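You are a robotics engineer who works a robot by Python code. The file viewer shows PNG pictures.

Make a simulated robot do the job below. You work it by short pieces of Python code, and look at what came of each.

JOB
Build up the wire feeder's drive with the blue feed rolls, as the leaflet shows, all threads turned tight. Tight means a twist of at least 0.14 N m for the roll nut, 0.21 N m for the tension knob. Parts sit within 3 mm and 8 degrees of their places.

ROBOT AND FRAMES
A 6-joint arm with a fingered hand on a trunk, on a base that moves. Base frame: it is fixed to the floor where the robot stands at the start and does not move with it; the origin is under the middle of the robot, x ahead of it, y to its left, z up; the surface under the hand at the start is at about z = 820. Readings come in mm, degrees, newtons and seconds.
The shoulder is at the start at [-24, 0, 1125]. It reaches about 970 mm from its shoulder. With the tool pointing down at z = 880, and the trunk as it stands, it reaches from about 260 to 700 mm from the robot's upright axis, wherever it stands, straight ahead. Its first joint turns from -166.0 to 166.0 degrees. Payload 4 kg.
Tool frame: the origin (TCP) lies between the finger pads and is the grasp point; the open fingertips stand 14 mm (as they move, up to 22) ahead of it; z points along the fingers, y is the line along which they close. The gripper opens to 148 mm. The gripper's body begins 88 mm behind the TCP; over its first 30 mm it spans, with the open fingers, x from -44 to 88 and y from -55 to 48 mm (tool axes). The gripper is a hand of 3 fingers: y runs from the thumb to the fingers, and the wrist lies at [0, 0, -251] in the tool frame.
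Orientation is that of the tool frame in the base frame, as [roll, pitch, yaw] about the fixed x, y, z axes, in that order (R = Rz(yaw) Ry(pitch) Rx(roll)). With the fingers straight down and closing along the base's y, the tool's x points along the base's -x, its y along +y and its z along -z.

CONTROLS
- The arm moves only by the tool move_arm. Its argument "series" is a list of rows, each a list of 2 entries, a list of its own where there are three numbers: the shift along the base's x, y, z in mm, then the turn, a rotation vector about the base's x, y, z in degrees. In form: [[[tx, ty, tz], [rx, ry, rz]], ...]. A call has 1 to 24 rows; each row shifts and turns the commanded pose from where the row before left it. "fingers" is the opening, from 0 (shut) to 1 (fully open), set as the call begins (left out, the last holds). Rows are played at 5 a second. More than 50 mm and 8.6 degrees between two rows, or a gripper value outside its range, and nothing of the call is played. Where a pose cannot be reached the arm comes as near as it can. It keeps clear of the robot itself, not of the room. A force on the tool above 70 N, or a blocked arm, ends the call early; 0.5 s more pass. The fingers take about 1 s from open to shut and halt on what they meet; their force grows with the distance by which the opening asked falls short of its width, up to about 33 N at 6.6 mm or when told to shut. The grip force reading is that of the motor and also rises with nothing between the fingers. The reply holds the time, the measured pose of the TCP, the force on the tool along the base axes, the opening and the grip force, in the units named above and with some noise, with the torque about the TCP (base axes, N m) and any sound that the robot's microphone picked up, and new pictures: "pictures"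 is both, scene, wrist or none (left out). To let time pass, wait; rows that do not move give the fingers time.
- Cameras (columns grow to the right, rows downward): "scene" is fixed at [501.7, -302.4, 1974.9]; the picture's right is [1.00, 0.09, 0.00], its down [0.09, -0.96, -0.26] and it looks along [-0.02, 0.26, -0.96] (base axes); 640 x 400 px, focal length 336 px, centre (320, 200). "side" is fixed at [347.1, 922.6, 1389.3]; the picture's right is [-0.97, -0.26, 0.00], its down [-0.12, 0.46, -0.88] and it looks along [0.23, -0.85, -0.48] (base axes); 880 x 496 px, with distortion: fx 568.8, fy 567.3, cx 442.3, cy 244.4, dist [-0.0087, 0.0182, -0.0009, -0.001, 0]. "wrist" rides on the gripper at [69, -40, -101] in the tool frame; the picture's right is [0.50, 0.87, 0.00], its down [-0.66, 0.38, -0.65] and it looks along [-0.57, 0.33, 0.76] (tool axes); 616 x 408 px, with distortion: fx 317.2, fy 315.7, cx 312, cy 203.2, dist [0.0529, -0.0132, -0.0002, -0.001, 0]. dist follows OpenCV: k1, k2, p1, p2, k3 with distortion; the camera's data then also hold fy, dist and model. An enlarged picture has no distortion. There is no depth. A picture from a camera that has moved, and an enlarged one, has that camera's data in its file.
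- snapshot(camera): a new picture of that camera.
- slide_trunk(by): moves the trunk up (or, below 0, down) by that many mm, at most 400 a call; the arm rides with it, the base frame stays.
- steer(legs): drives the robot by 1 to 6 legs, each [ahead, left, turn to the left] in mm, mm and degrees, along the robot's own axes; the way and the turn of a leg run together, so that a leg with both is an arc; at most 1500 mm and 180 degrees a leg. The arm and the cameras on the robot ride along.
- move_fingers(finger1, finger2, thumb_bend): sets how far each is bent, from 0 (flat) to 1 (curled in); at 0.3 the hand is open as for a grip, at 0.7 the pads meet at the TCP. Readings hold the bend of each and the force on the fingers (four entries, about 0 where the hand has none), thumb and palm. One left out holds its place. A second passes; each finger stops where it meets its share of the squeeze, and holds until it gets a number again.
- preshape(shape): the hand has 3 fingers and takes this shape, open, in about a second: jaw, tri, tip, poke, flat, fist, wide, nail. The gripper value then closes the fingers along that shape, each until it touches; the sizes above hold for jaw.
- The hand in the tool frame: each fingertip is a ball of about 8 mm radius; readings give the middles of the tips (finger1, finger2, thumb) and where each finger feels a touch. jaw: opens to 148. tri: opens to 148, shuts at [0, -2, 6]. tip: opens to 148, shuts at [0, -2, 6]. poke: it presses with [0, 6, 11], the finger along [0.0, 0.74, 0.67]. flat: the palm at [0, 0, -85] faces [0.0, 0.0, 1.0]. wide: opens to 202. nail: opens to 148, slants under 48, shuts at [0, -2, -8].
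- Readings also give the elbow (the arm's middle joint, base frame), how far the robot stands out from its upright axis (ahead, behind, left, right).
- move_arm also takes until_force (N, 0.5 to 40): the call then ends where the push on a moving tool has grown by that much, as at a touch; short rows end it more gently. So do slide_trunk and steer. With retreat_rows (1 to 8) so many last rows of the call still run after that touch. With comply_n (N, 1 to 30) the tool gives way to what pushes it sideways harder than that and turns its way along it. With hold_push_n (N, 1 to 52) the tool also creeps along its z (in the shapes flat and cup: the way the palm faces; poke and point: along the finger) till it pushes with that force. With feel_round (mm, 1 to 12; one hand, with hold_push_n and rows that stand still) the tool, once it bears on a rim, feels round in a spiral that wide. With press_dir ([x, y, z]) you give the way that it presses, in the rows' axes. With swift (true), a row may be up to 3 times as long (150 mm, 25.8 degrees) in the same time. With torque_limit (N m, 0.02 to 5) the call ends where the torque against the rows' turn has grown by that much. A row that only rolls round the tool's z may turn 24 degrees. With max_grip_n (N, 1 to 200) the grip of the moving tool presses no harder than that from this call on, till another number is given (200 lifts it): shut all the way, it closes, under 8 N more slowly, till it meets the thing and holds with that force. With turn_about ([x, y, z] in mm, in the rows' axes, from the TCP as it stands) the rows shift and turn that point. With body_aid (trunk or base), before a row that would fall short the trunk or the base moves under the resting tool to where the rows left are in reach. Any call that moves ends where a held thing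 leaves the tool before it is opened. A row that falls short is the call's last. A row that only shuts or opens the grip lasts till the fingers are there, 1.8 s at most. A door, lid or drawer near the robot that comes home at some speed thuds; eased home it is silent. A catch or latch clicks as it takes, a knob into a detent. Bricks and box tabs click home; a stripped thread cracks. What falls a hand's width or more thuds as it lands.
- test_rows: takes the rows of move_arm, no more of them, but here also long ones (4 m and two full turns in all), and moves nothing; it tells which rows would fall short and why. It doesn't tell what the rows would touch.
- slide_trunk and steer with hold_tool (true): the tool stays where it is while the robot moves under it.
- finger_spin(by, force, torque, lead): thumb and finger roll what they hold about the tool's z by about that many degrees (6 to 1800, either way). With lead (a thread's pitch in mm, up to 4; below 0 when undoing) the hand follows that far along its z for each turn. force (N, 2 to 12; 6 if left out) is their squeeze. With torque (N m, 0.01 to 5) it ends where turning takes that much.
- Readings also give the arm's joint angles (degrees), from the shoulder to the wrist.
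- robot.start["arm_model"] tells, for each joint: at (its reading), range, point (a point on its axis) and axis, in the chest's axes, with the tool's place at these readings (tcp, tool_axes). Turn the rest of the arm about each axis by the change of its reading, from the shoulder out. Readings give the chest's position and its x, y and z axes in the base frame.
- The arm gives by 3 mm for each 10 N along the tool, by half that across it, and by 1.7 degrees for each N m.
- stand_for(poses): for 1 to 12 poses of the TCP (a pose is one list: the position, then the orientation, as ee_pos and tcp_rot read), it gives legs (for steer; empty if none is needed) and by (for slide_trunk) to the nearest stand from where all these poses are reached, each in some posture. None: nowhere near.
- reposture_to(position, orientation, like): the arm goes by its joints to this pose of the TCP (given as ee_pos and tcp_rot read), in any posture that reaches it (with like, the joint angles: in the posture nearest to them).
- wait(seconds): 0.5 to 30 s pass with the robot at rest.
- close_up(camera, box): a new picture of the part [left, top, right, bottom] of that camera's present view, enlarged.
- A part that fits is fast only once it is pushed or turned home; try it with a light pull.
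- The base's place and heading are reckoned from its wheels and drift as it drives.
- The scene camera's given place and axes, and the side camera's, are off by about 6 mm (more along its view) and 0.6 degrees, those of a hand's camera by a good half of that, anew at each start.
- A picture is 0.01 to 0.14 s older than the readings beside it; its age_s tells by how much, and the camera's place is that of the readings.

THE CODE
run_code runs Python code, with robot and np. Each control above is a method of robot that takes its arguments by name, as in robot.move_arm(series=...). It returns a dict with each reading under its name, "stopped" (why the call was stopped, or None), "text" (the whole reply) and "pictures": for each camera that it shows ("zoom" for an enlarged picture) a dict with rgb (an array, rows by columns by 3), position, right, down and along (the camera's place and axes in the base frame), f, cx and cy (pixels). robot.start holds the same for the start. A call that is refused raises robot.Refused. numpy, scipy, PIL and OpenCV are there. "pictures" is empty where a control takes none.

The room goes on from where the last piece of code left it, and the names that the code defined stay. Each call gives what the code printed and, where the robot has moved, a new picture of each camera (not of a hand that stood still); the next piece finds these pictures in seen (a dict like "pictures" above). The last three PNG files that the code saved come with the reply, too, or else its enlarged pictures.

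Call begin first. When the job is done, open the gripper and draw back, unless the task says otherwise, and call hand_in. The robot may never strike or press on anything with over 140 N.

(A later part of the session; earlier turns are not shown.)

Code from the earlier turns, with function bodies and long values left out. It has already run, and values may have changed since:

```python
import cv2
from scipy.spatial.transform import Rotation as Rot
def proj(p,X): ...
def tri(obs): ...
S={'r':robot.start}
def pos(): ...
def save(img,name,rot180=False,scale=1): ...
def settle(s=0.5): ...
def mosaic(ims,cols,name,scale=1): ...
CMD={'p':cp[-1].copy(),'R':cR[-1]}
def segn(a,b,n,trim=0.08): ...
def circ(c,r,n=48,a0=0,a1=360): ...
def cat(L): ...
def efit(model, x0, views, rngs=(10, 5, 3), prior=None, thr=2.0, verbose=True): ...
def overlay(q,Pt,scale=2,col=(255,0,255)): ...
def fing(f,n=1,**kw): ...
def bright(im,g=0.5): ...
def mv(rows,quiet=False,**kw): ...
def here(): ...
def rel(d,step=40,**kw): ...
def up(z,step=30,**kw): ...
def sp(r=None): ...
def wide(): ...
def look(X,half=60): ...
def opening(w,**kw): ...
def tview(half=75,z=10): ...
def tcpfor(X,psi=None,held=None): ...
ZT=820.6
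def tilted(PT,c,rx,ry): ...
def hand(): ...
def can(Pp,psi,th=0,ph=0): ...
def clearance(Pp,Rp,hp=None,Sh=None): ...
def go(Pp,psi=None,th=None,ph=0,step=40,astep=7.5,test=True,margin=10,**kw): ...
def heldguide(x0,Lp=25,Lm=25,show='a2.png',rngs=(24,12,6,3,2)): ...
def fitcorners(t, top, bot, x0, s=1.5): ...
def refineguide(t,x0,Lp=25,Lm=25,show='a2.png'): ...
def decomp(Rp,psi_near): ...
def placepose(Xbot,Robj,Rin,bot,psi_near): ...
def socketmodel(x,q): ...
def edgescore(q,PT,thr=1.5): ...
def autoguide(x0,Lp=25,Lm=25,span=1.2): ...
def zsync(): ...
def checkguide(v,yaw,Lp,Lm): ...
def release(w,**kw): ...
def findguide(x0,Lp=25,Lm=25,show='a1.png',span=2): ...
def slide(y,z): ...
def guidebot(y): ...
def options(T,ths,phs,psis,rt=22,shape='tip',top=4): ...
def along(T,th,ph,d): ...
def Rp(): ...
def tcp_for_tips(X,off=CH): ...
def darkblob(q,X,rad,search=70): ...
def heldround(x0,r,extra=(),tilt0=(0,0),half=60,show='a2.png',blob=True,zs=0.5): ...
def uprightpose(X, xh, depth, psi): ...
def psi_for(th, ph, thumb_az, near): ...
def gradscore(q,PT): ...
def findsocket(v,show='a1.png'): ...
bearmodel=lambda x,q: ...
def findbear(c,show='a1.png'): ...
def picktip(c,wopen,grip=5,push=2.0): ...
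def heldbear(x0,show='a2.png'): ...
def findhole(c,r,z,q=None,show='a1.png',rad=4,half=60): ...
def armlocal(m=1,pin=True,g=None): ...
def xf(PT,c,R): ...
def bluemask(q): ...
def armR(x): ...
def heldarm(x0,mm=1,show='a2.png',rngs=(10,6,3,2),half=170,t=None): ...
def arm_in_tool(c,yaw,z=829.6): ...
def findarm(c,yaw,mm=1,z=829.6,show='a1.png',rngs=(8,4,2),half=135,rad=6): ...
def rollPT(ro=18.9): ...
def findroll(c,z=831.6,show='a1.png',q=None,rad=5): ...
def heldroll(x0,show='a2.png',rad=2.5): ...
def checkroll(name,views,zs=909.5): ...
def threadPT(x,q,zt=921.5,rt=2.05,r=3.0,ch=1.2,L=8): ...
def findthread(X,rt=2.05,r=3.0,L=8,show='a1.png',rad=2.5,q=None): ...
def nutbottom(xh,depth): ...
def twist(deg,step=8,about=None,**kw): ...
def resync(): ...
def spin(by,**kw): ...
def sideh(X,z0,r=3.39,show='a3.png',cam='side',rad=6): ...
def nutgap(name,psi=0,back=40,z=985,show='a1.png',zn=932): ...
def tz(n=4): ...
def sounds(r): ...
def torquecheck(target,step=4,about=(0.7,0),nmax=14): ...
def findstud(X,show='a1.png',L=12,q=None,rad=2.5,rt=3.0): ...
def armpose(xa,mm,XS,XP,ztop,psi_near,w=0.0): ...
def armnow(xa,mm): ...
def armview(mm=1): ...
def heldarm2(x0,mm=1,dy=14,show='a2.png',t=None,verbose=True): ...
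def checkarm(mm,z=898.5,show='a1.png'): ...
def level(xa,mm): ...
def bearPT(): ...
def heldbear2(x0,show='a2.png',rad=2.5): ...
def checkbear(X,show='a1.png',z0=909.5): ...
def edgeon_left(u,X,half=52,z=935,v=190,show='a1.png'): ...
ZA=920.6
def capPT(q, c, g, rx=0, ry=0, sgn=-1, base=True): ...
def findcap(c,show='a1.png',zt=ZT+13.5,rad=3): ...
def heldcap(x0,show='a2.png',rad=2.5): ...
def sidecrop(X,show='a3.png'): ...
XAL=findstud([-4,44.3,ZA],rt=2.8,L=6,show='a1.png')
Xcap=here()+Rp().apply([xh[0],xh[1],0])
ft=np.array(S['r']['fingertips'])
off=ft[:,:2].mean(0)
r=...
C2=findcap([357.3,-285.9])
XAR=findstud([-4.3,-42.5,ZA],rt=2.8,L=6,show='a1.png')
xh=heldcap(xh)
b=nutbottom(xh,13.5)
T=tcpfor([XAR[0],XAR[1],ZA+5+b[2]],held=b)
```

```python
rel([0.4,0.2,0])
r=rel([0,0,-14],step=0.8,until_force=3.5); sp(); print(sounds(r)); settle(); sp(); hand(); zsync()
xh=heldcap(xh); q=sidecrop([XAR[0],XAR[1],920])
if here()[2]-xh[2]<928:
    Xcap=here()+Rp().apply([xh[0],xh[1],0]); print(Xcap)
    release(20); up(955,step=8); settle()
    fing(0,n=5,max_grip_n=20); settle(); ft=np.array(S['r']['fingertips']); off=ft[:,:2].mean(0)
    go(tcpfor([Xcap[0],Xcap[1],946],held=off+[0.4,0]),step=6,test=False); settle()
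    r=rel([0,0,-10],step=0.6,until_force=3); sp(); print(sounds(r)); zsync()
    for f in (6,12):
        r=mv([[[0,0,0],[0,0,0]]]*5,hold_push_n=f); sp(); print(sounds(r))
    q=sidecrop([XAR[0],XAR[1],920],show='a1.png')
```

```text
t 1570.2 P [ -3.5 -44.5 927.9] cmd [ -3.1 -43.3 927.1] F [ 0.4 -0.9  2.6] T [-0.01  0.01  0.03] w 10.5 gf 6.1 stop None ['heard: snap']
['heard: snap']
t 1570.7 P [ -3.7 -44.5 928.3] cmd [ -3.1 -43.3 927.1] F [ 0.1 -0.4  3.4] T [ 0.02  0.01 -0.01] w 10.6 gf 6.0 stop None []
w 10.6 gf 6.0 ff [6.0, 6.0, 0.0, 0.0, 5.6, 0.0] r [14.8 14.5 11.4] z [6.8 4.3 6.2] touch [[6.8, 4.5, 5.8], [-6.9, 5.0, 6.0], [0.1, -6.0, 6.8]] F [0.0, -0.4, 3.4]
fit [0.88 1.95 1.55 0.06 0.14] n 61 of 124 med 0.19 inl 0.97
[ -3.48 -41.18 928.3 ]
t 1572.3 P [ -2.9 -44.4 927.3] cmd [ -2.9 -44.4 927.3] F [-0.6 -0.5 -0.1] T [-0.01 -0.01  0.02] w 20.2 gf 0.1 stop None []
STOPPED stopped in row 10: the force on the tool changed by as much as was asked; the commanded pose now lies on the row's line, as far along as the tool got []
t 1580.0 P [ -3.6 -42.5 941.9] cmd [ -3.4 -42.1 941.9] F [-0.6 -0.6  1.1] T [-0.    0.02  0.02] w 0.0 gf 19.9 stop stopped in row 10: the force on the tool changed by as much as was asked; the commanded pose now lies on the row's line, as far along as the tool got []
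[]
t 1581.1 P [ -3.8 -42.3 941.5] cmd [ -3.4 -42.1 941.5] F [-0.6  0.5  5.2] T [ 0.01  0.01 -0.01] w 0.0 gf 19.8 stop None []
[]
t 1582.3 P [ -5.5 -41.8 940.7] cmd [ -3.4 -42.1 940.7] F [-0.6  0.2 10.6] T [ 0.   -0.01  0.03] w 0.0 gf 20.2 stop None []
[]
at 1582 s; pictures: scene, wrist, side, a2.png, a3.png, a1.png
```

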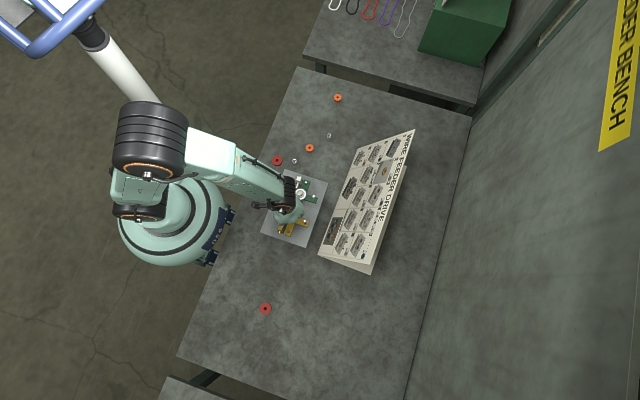

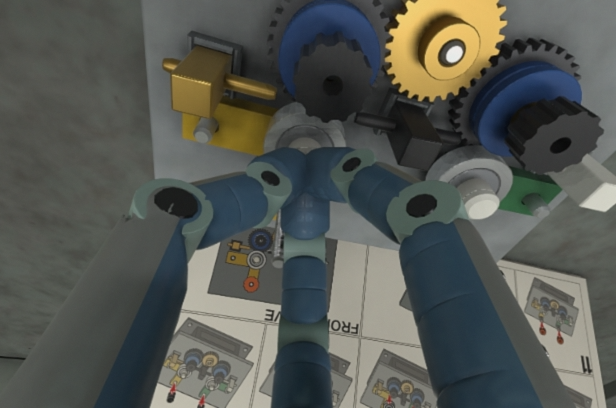

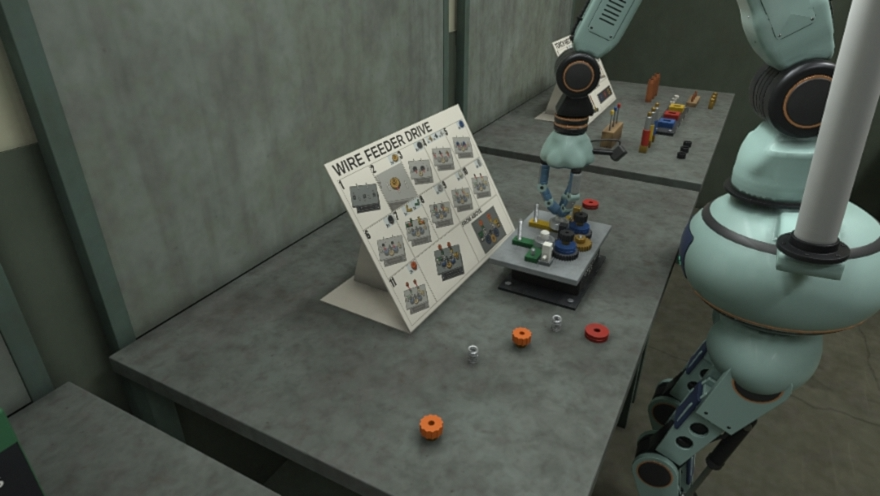

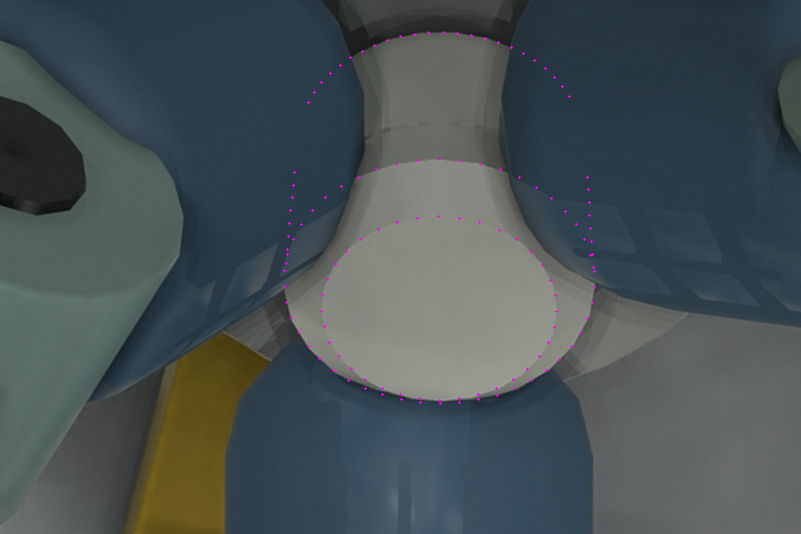

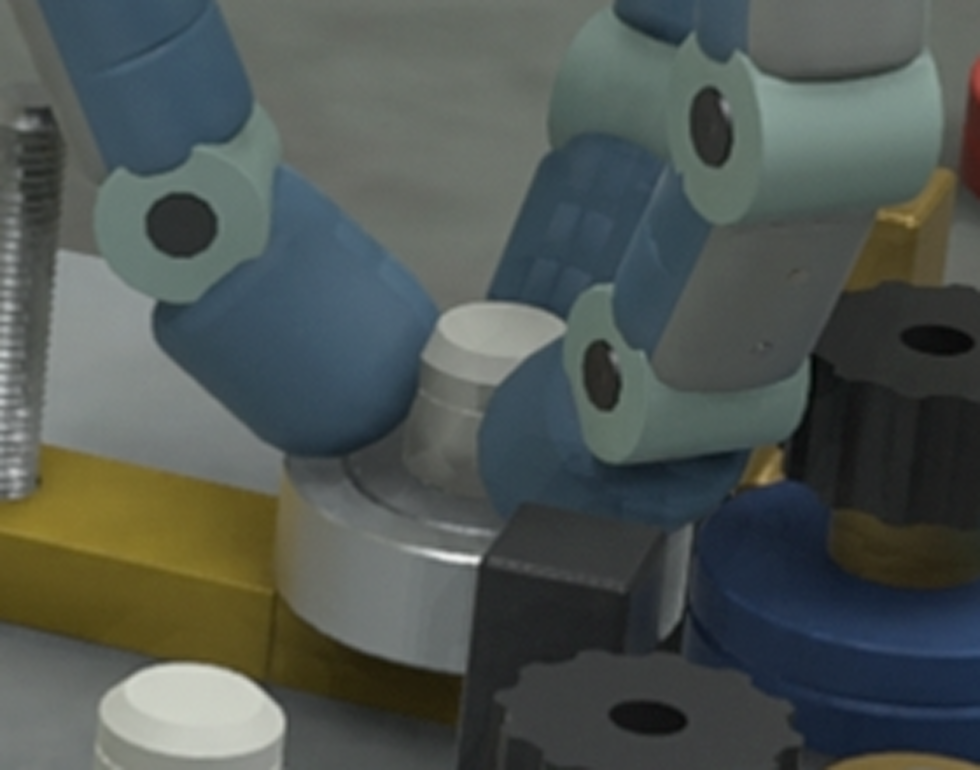

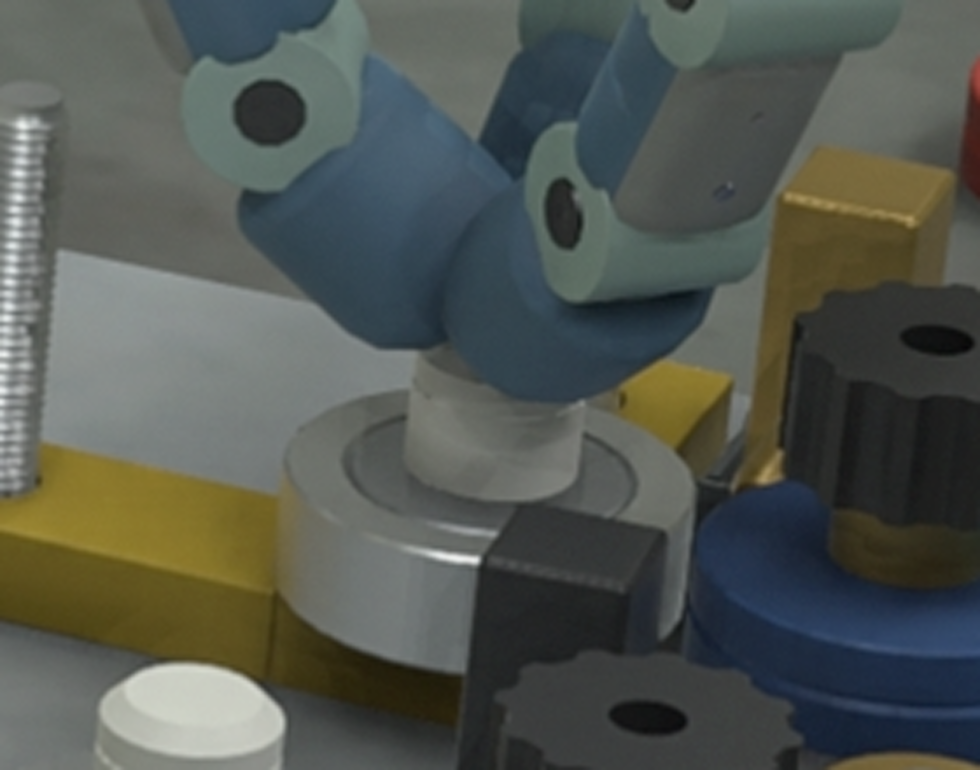

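```python
CMD['p']=pos(); rel([0,0,8],step=2); settle(); resync(); up(1000,step=15); opening(34,max_grip_n=6)
go([0,250,1000],psi=15,th=0,step=45); go([8,309,920],step=40); up(880,step=15); settle()
qa=look([8.1,308.7,832],52)
go([8,309,880],psi=-75,astep=8); settle(); qb=look([8.1,308.7,832],52)
mosaic([cv2.resize(q['rgb'],None,fx=1.3,fy=1.3) for q in (qa,qb)],2,'m.png')
q=sidecrop([-77.7,172.2,832])
```

```text
at 1594 s; pictures: scene, wrist, side, m.png, a3.png
```

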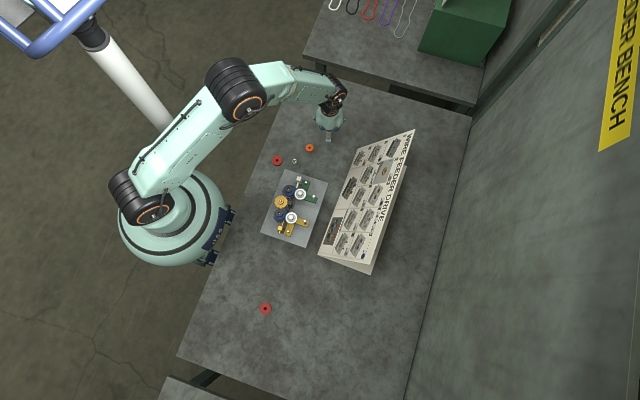

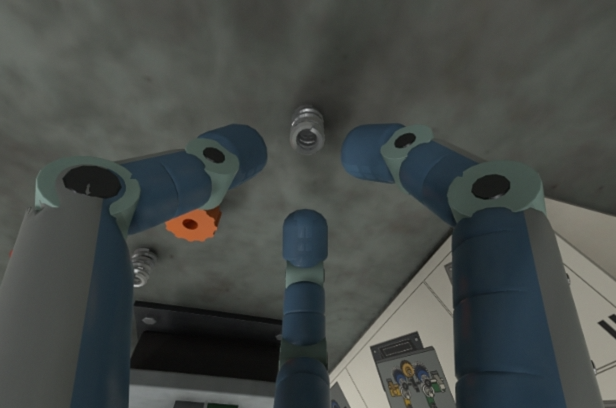

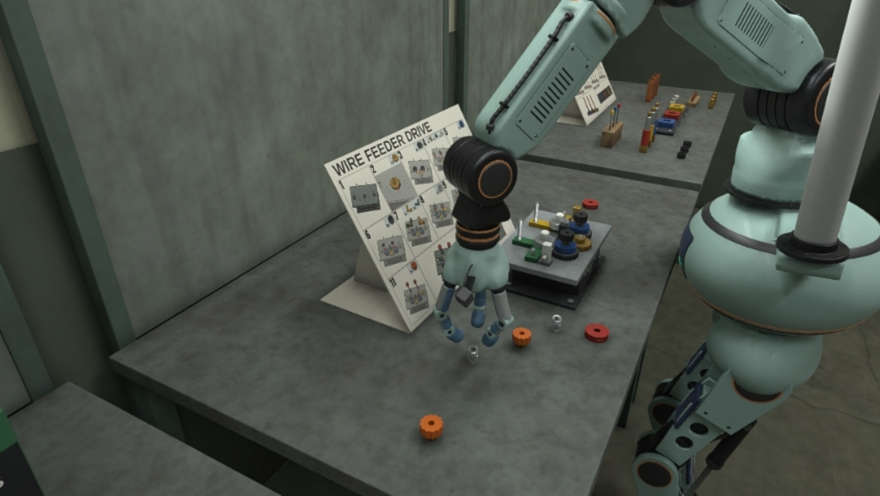

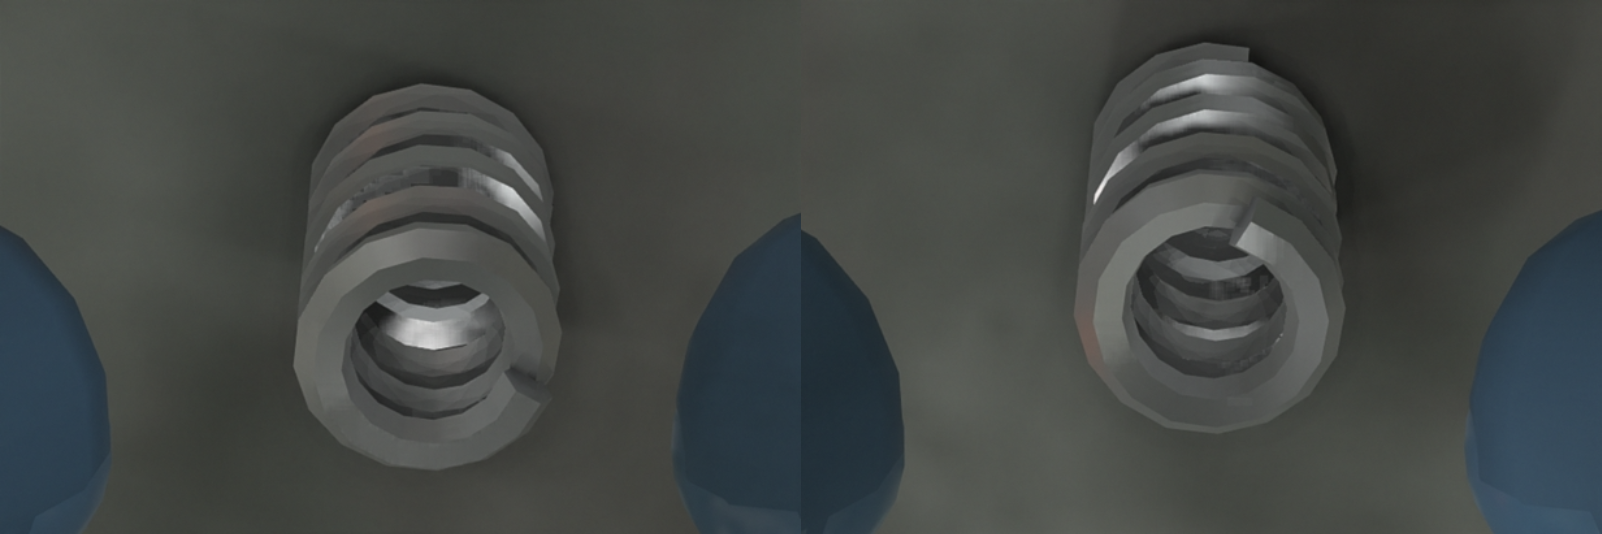

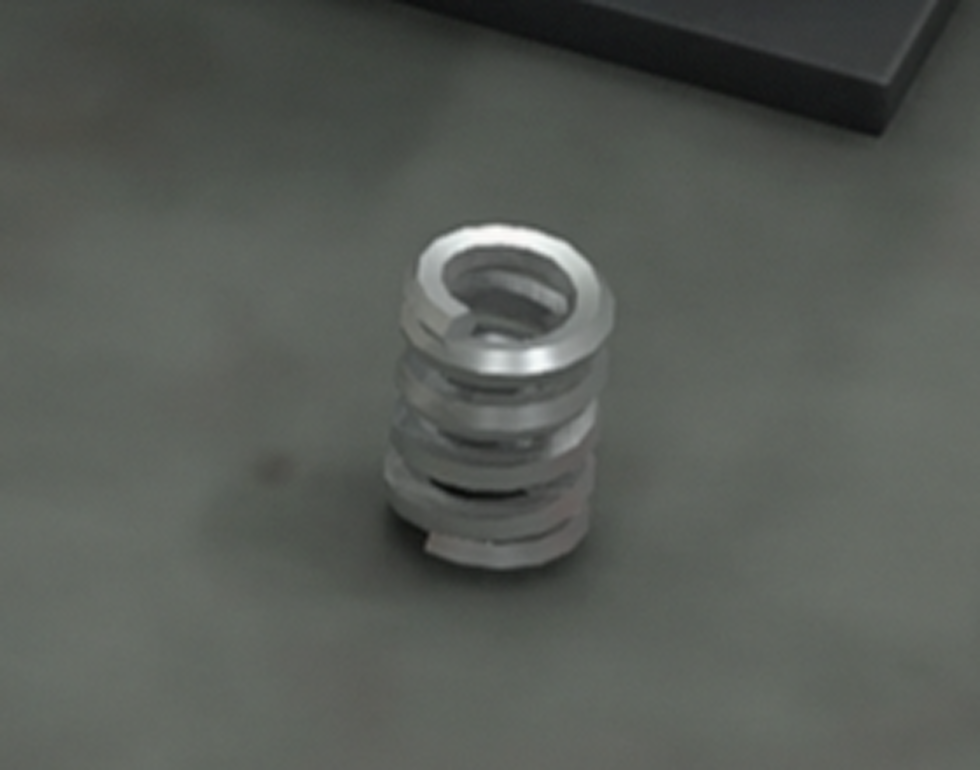

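```python
X,e=tri([(qa,428/1.3,343/1.3),(qb,408/1.3,303/1.3)]); print(X,e)
def sprPT(q,c,rx=0,ry=0,sgn=-1,r=8.3,h=22,ri=4.9):
    R=Rot.from_rotvec([rx,ry,0],degrees=True); d=R.inv().apply(q['position']-np.array(c)); a=np.degrees(np.arctan2(d[1],d[0])); n=np.array([-d[1],d[0],0])/np.hypot(d[0],d[1])
    L=[circ([0,0,sgn*2.0],r,30,a+95,a+265),circ([0,0,sgn*(h-2.0)],r,20,a-60,a+60)]+[segn(s*(r-.15)*n+[0,0,sgn*2],s*(r-.15)*n+[0,0,sgn*(h-2)],14) for s in(1,-1)]
    return tilted(cat(L),c,rx,ry)
m=lambda x,q:sprPT(q,[x[0],x[1],ZT+x[3]],r=x[2],h=x[3])
x=efit(m,[X[0],X[1],8.3,22],[qa,qb],rngs=(14,8,5,3),thr=.6); mosaic([overlay(q,m(x,q)[0],1.3) for q in (qa,qb)],2,'m.png'); S1=x
```

```text
[  8.89 310.44 839.94] [[-1.9, 2.1], [-1.7, -2.2]]
fit [  8.93 310.51   8.4   22.33] n 124 of 156 med 0.63 inl 0.66
at 1594 s; pictures: m.png
```

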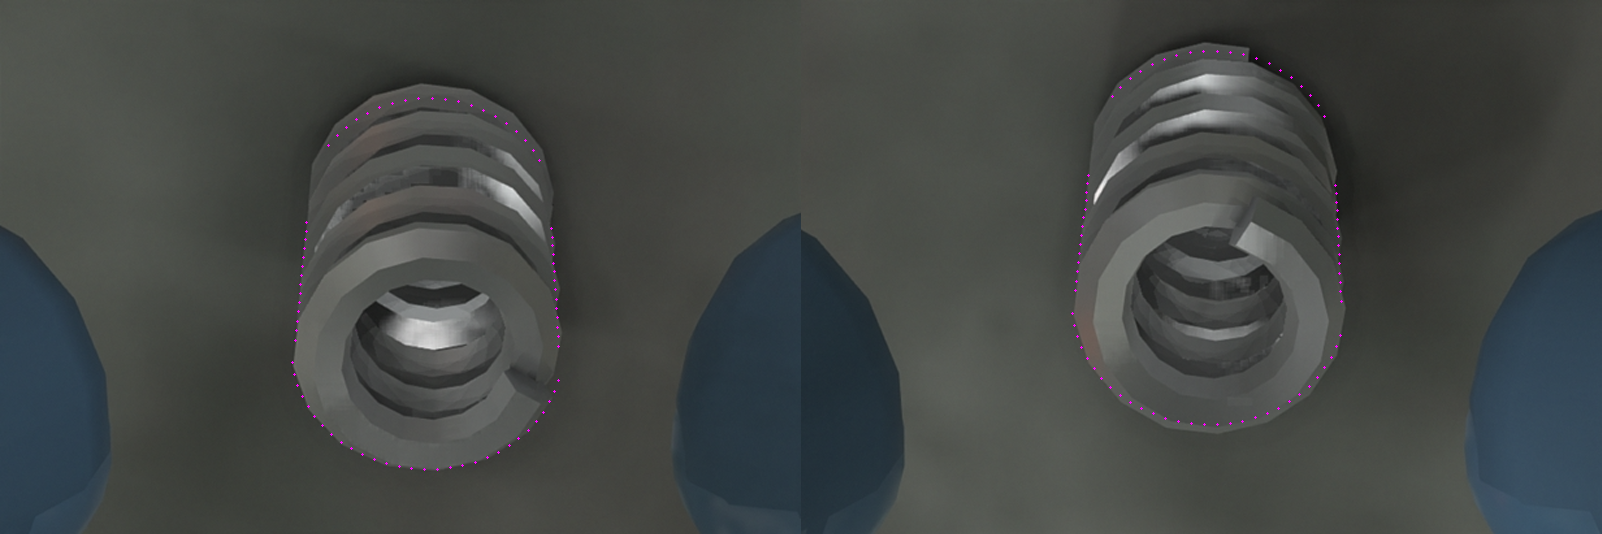

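```python
def sprtop(q,c,sgn): 
    d=q['position']-np.array(c); a=np.degrees(np.arctan2(d[1],d[0])); return circ(np.array(c)+[0,0,sgn*2.0],8.4,40,a+70,a+290)
def heldspr(x0,show='a2.png',rad=2.5):
    t=tview(52,z=x0[2]+5); t['mask']=bluemask(t); m=lambda x,q:sprtop(q,[x[0],x[1],x0[2]],1)
    _,a,b=max((np.minimum(gradscore(t,m([x0[0]+a,x0[1]+b],t)),20).sum(),a,b) for a in np.arange(-rad,rad+.1,.2) for b in np.arange(-rad,rad+.1,.2))
    x=efit(m,[x0[0]+a,x0[1]+b],[t],rngs=(8,5,3),thr=0.5)
    if show: save(overlay(t,sprPT(t,[x[0],x[1],x0[2]],sgn=1,r=8.4,h=23)[0],1.3),show)
    return np.array([*x,x0[2],0,0])
def ftmean(n=4):
    F=[]
    for i in range(n): mv([[[0,0,0],[0,0,0]]]); F.append(S['r']['fingertips'])
    return np.mean(F,0)
opening(30); go(tcpfor([8.9,310.4,865],psi=15,held=[0.5,0.3]),psi=15,step=10,astep=8); settle()
r=rel([0,0,842-here()[2]],step=2,until_force=2.5); settle(); sp()
x0=heldspr([0.5,0.3,-1.3],show='a1.png')
fing(0,n=4,max_grip_n=6); hand()
rel([0,0,10],step=2); settle(1); hand(); sp()
xh=heldspr(x0); print(ftmean().mean(0))
```

```text
t 1601.8 P [ 10.8 308.4 841.9] cmd [  9.7 309.5 842. ] F [-0.1 -0.6 -0.4] T [-0.    0.02 -0.03] w 28.1 gf 0.0 stop None []
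fit [0.9 0.7] n 29 of 40 med 0.81 inl 0.52
w 11.5 gf 6.1 ff [5.3, 6.0, 0.0, 0.0, 5.6, 0.0] r [14.1 15.2 13. ] z [6.  6.2 5.7] touch [[5.6, 5.3, 6.0], [-8.1, 4.4, 6.1], [-1.1, -7.4, 5.5]] F [-0.5, -0.2, 0.4]
w 11.5 gf 6.1 ff [5.2, 6.4, 0.1, 0.0, 5.3, 0.0] r [14.1 15.2 11.5] z [6.  6.2 5.6] touch [[5.9, 5.3, 5.2], [-7.7, 4.7, 5.7], [-1.3, -7.2, 6.2]] F [0.3, 0.2, 0.2]
t 1605.6 P [ 10.4 310.1 852.9] cmd [  9.8 309.6 852.1] F [0.2 0.3 0.2] T [-0.03  0.02  0.01] w 11.5 gf 6.1 stop None []
fit [-1.76  1.96] n 8 of 40 med 0.53 inl 0.75
[-0.07  1.07  5.93]
at 1607 s; pictures: scene, wrist, side, a1.png, a2.png
```

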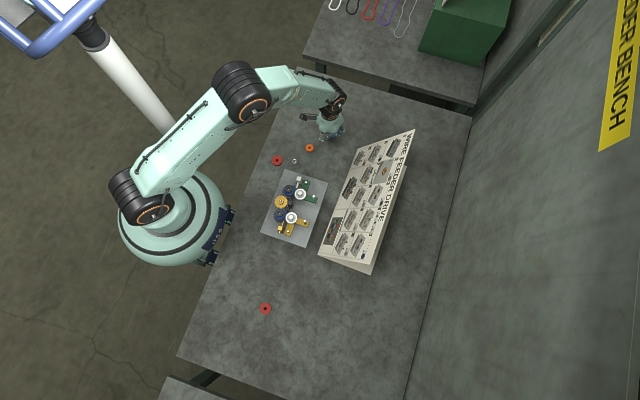

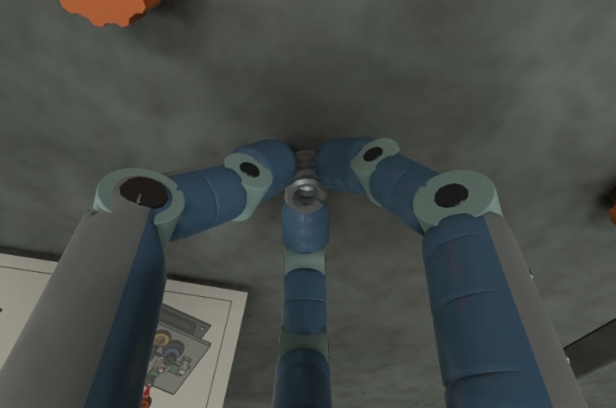

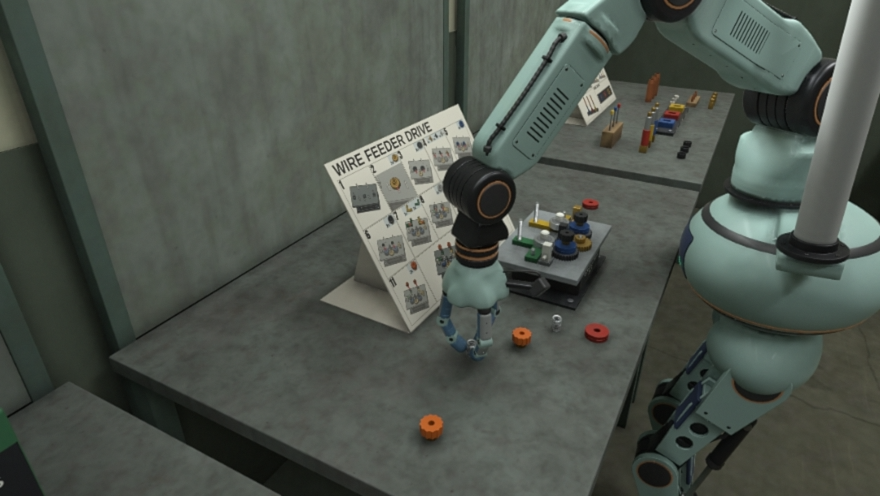

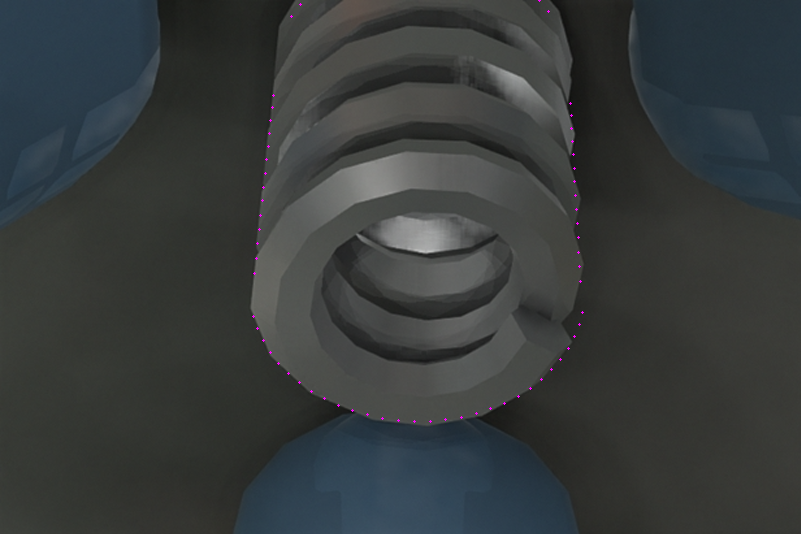

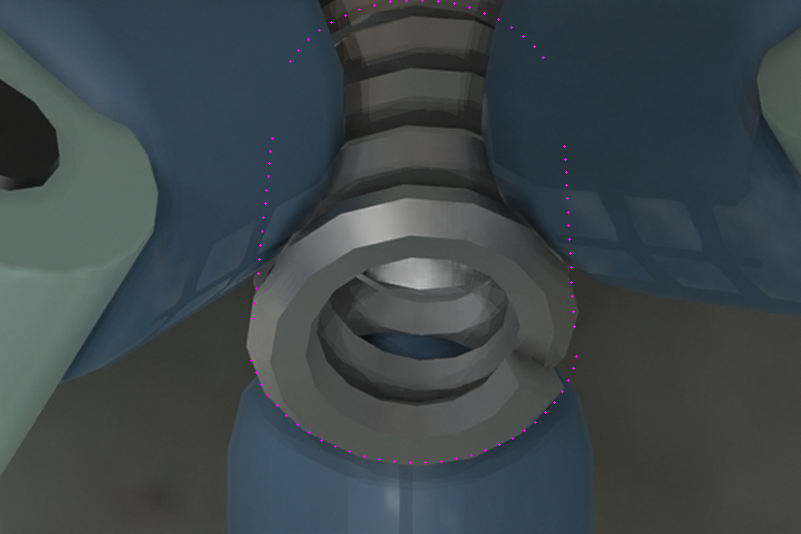

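```python
q=sidecrop(here()+[0,0,-8],show='a1.png')
t=tview(62,z=8); save(cv2.resize(bright(t['rgb'],.8),None,fx=1.5,fy=1.5),'a2.png')
print(proj(q,here()),proj(q,here()+[0,0,-20]))
```

```text
[[440.6  225.45]] [[438.57 287.12]]
at 1607 s; pictures: a1.png, a2.png
```

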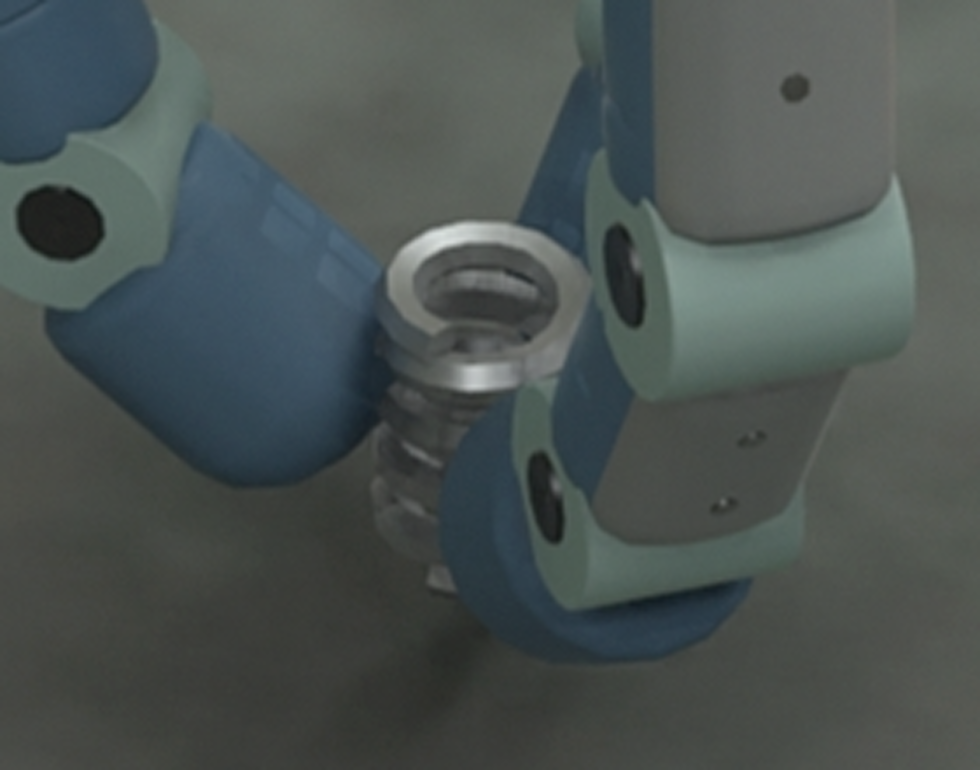

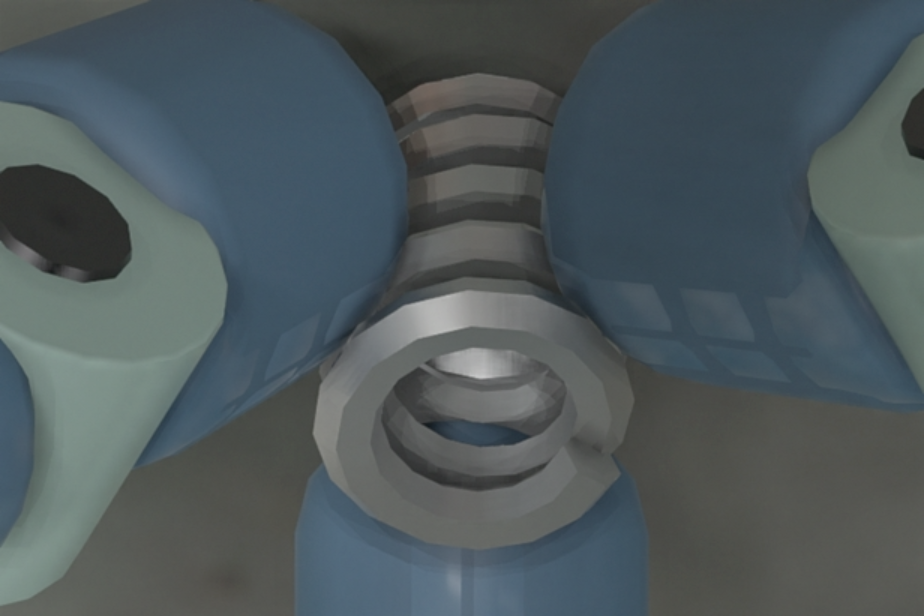

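```python
up(900,step=18); go([20,180,1000],step=45,test=False)
go(tcpfor([44.4,-42.6,1000],held=[-0.2,1.3]),step=45); up(982,step=9); settle()
XSR=findstud([44.4,-42.6,939.2],L=8,show='a1.png')
xh=heldspr([-1.0,1.7,-2.5],rad=1.5); print(ftmean().mean(0))
def latonly(xh,guess):
    # keep the picture's sideways reading, take the along-view part from the guess
    e=np.array([np.cos(np.radians(150)),np.sin(np.radians(150))]); n=np.array([-e[1],e[0]]); return n*(xh[:2]@n)+e*(np.array(guess)@e)
b=latonly(xh,[0.0,1.2]); print(b)
go(tcpfor([XSR[0],XSR[1],939.2+4+21.4],held=b),step=8,test=False); settle(); sp()
q=sidecrop([XSR[0],XSR[1],948]); print(proj(q,[XSR[0],XSR[1],960])-proj(q,[XSR[0],XSR[1],930]))
```

```text
fit [ 43.46 -42.5 ] n 56 of 66 med 0.55 inl 0.91
fit [-0.6   1.72] n 9 of 40 med 0.87 inl 0.78
[-0.3   0.9   5.53]
[0.08 1.33]
t 1614.6 P [ 45.3 -43.4 964.9] cmd [ 43.7 -43.7 964.6] F [ 0.2  0.8 -0.2] T [ 0.   -0.01 -0.03] w 12.2 gf 3.6 stop None []
[[  7.35 -84.  ]]
at 1615 s; pictures: scene, wrist, side, a1.png, a2.png, a3.png
```

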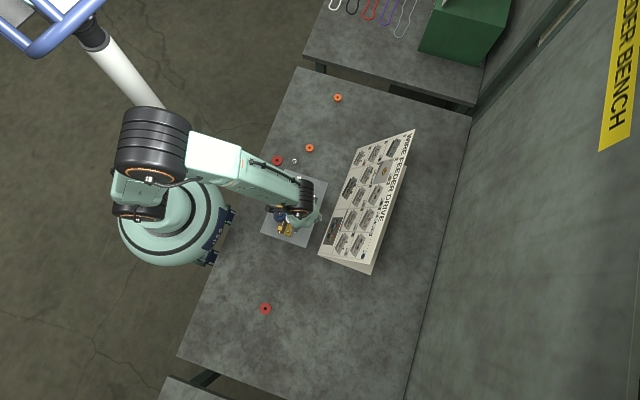

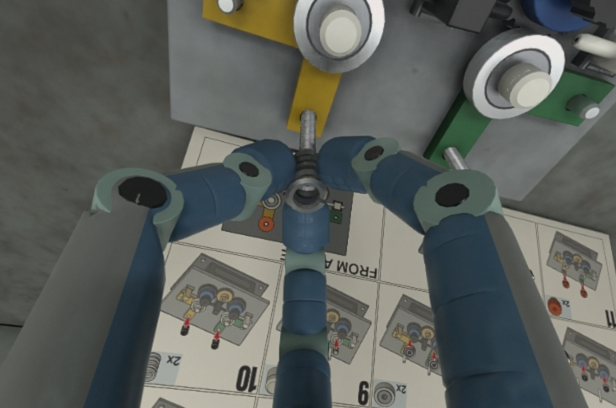

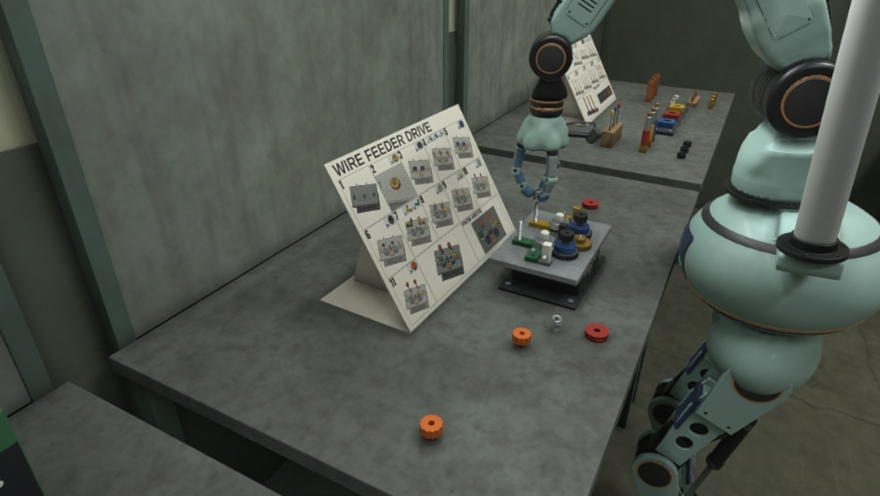

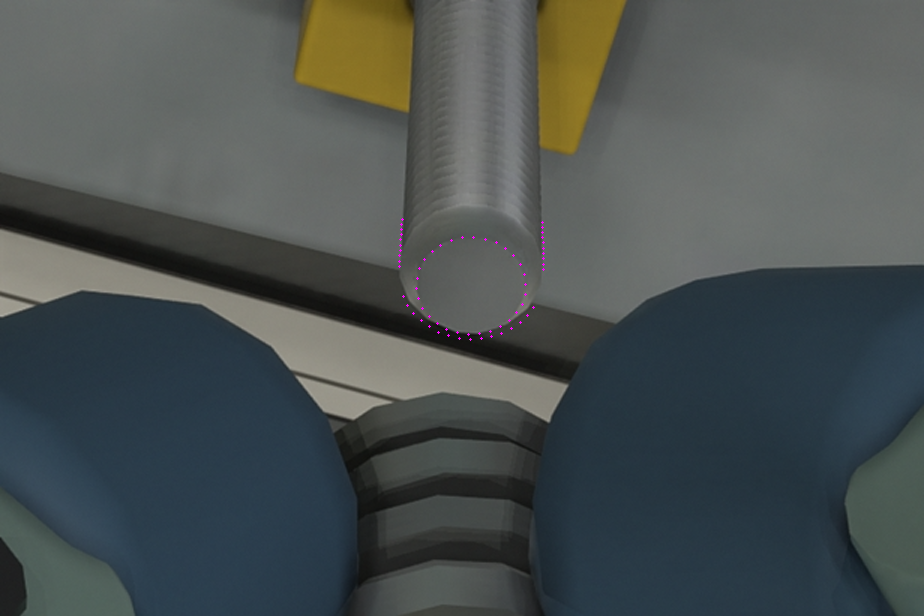

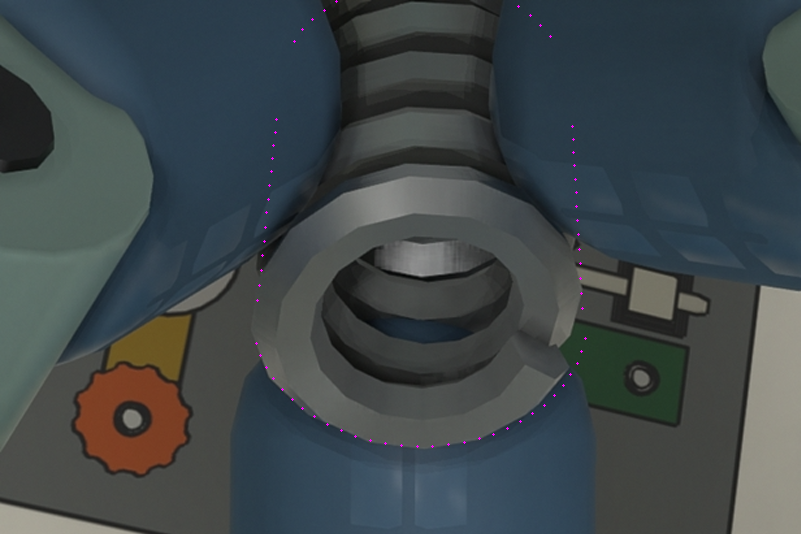

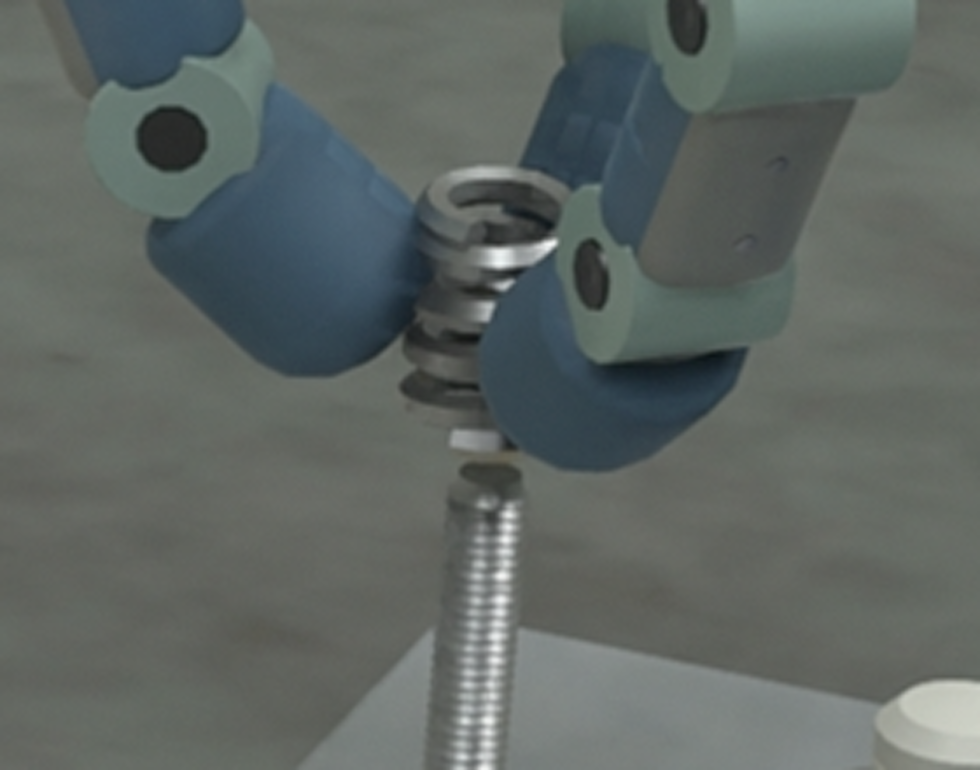

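```python
rel([-0.9,-0.35,0]); settle()
t=tview(52,z=25); save(cv2.resize(bright(t['rgb'],.8),None,fx=1.5,fy=1.5),'a1.png')
r=rel([0,0,-12],step=1.0,until_force=2.5); sp(); hand()
q=sidecrop([XSR[0],XSR[1],940])
```

```text
t 1618.5 P [ 43.2 -44.2 953.5] cmd [ 42.8 -44.  952.8] F [-0.7  0.7 -0.5] T [0.01 0.02 0.04] w 12.5 gf 4.3 stop None []
w 12.5 gf 4.3 ff [3.6, 5.4, 0.0, 0.0, 4.0, 0.0] r [14.1 16.  12.7] z [6.  6.5 5.7] touch [[5.9, 6.0, 6.6], [-7.5, 5.1, 5.7], [-0.6, -7.1, 5.3]] F [-0.5, 0.8, -0.5]
at 1618 s; pictures: scene, wrist, side, a1.png, a3.png
```

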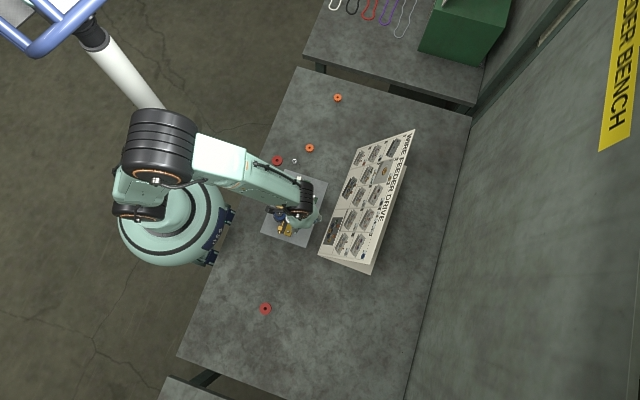

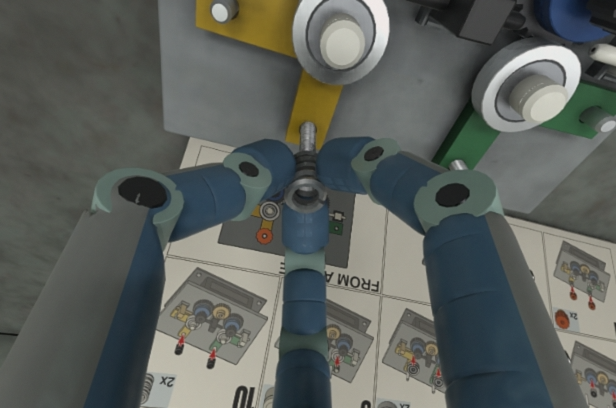

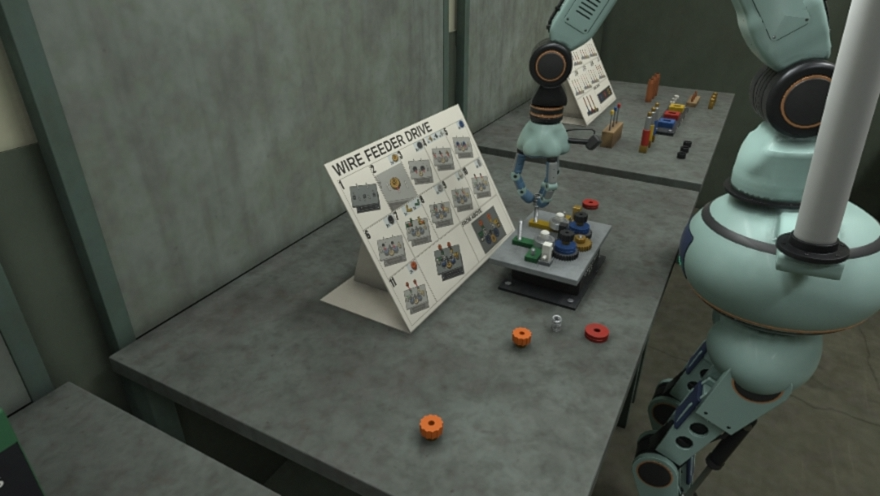

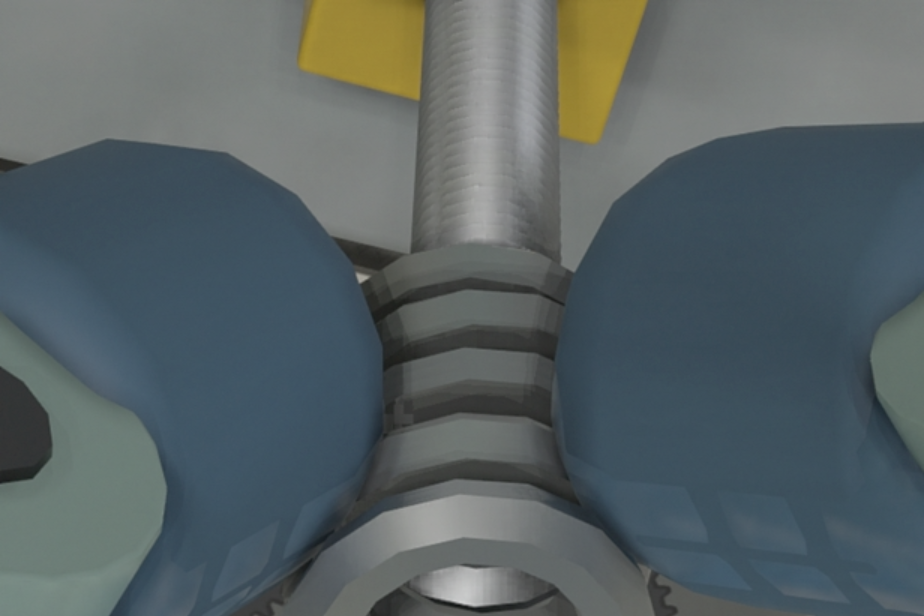

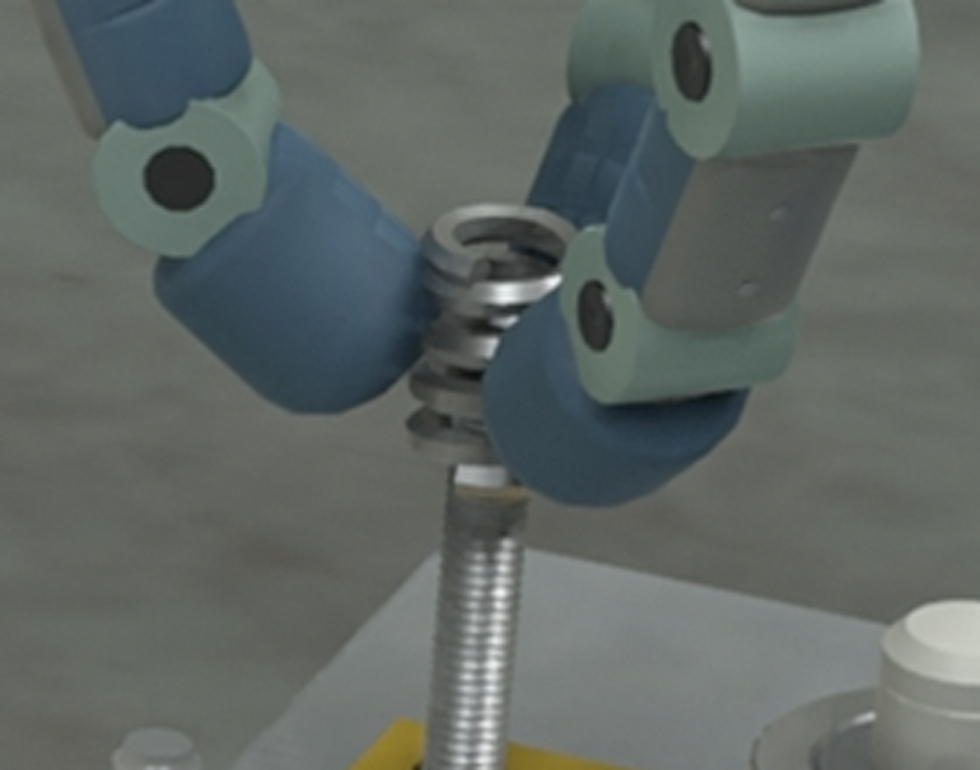

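```python
rel([0,0.3,0])
r=rel([0,0,922.5-here()[2]],step=1.5,until_force=2.5); sp(); hand()
release(22); up(965,step=10); up(1000); settle()
q=sidecrop([XSR[0],XSR[1],915])
opening(30); go([-60,150,1000],psi=15,step=45); go([-77.7,173,940],step=30); settle()
print(clearance(np.array([-77.7,173,842]),Rp()))
save(wide()['rgb'],'a1.png')
```

```text
t 1623.6 P [ 42.8 -43.6 922.9] cmd [ 42.8 -43.7 922.6] F [ 0.4  0.1 -0.9] T [ 0.01 -0.01  0.01] w 12.9 gf 3.8 stop None []
w 12.9 gf 3.8 ff [3.2, 4.8, 0.0, 0.0, 4.0, 0.1] r [14.1 14.9 12.7] z [6.  5.4 5.7] touch [[5.1, 4.0, 6.2], [-8.5, 4.3, 5.8], [-0.9, -6.7, 5.9]] F [0.4, 0.0, -0.9]
t 1625.2 P [ 41.4 -43.6 923.5] cmd [ 41.4 -43.6 923.5] F [-0.5  0.1  0. ] T [-0.    0.01 -0.04] w 21.1 gf 0.1 stop None []
(np.float64(151.4), 'hand')
at 1631 s; pictures: scene, wrist, side, a3.png, a1.png
```

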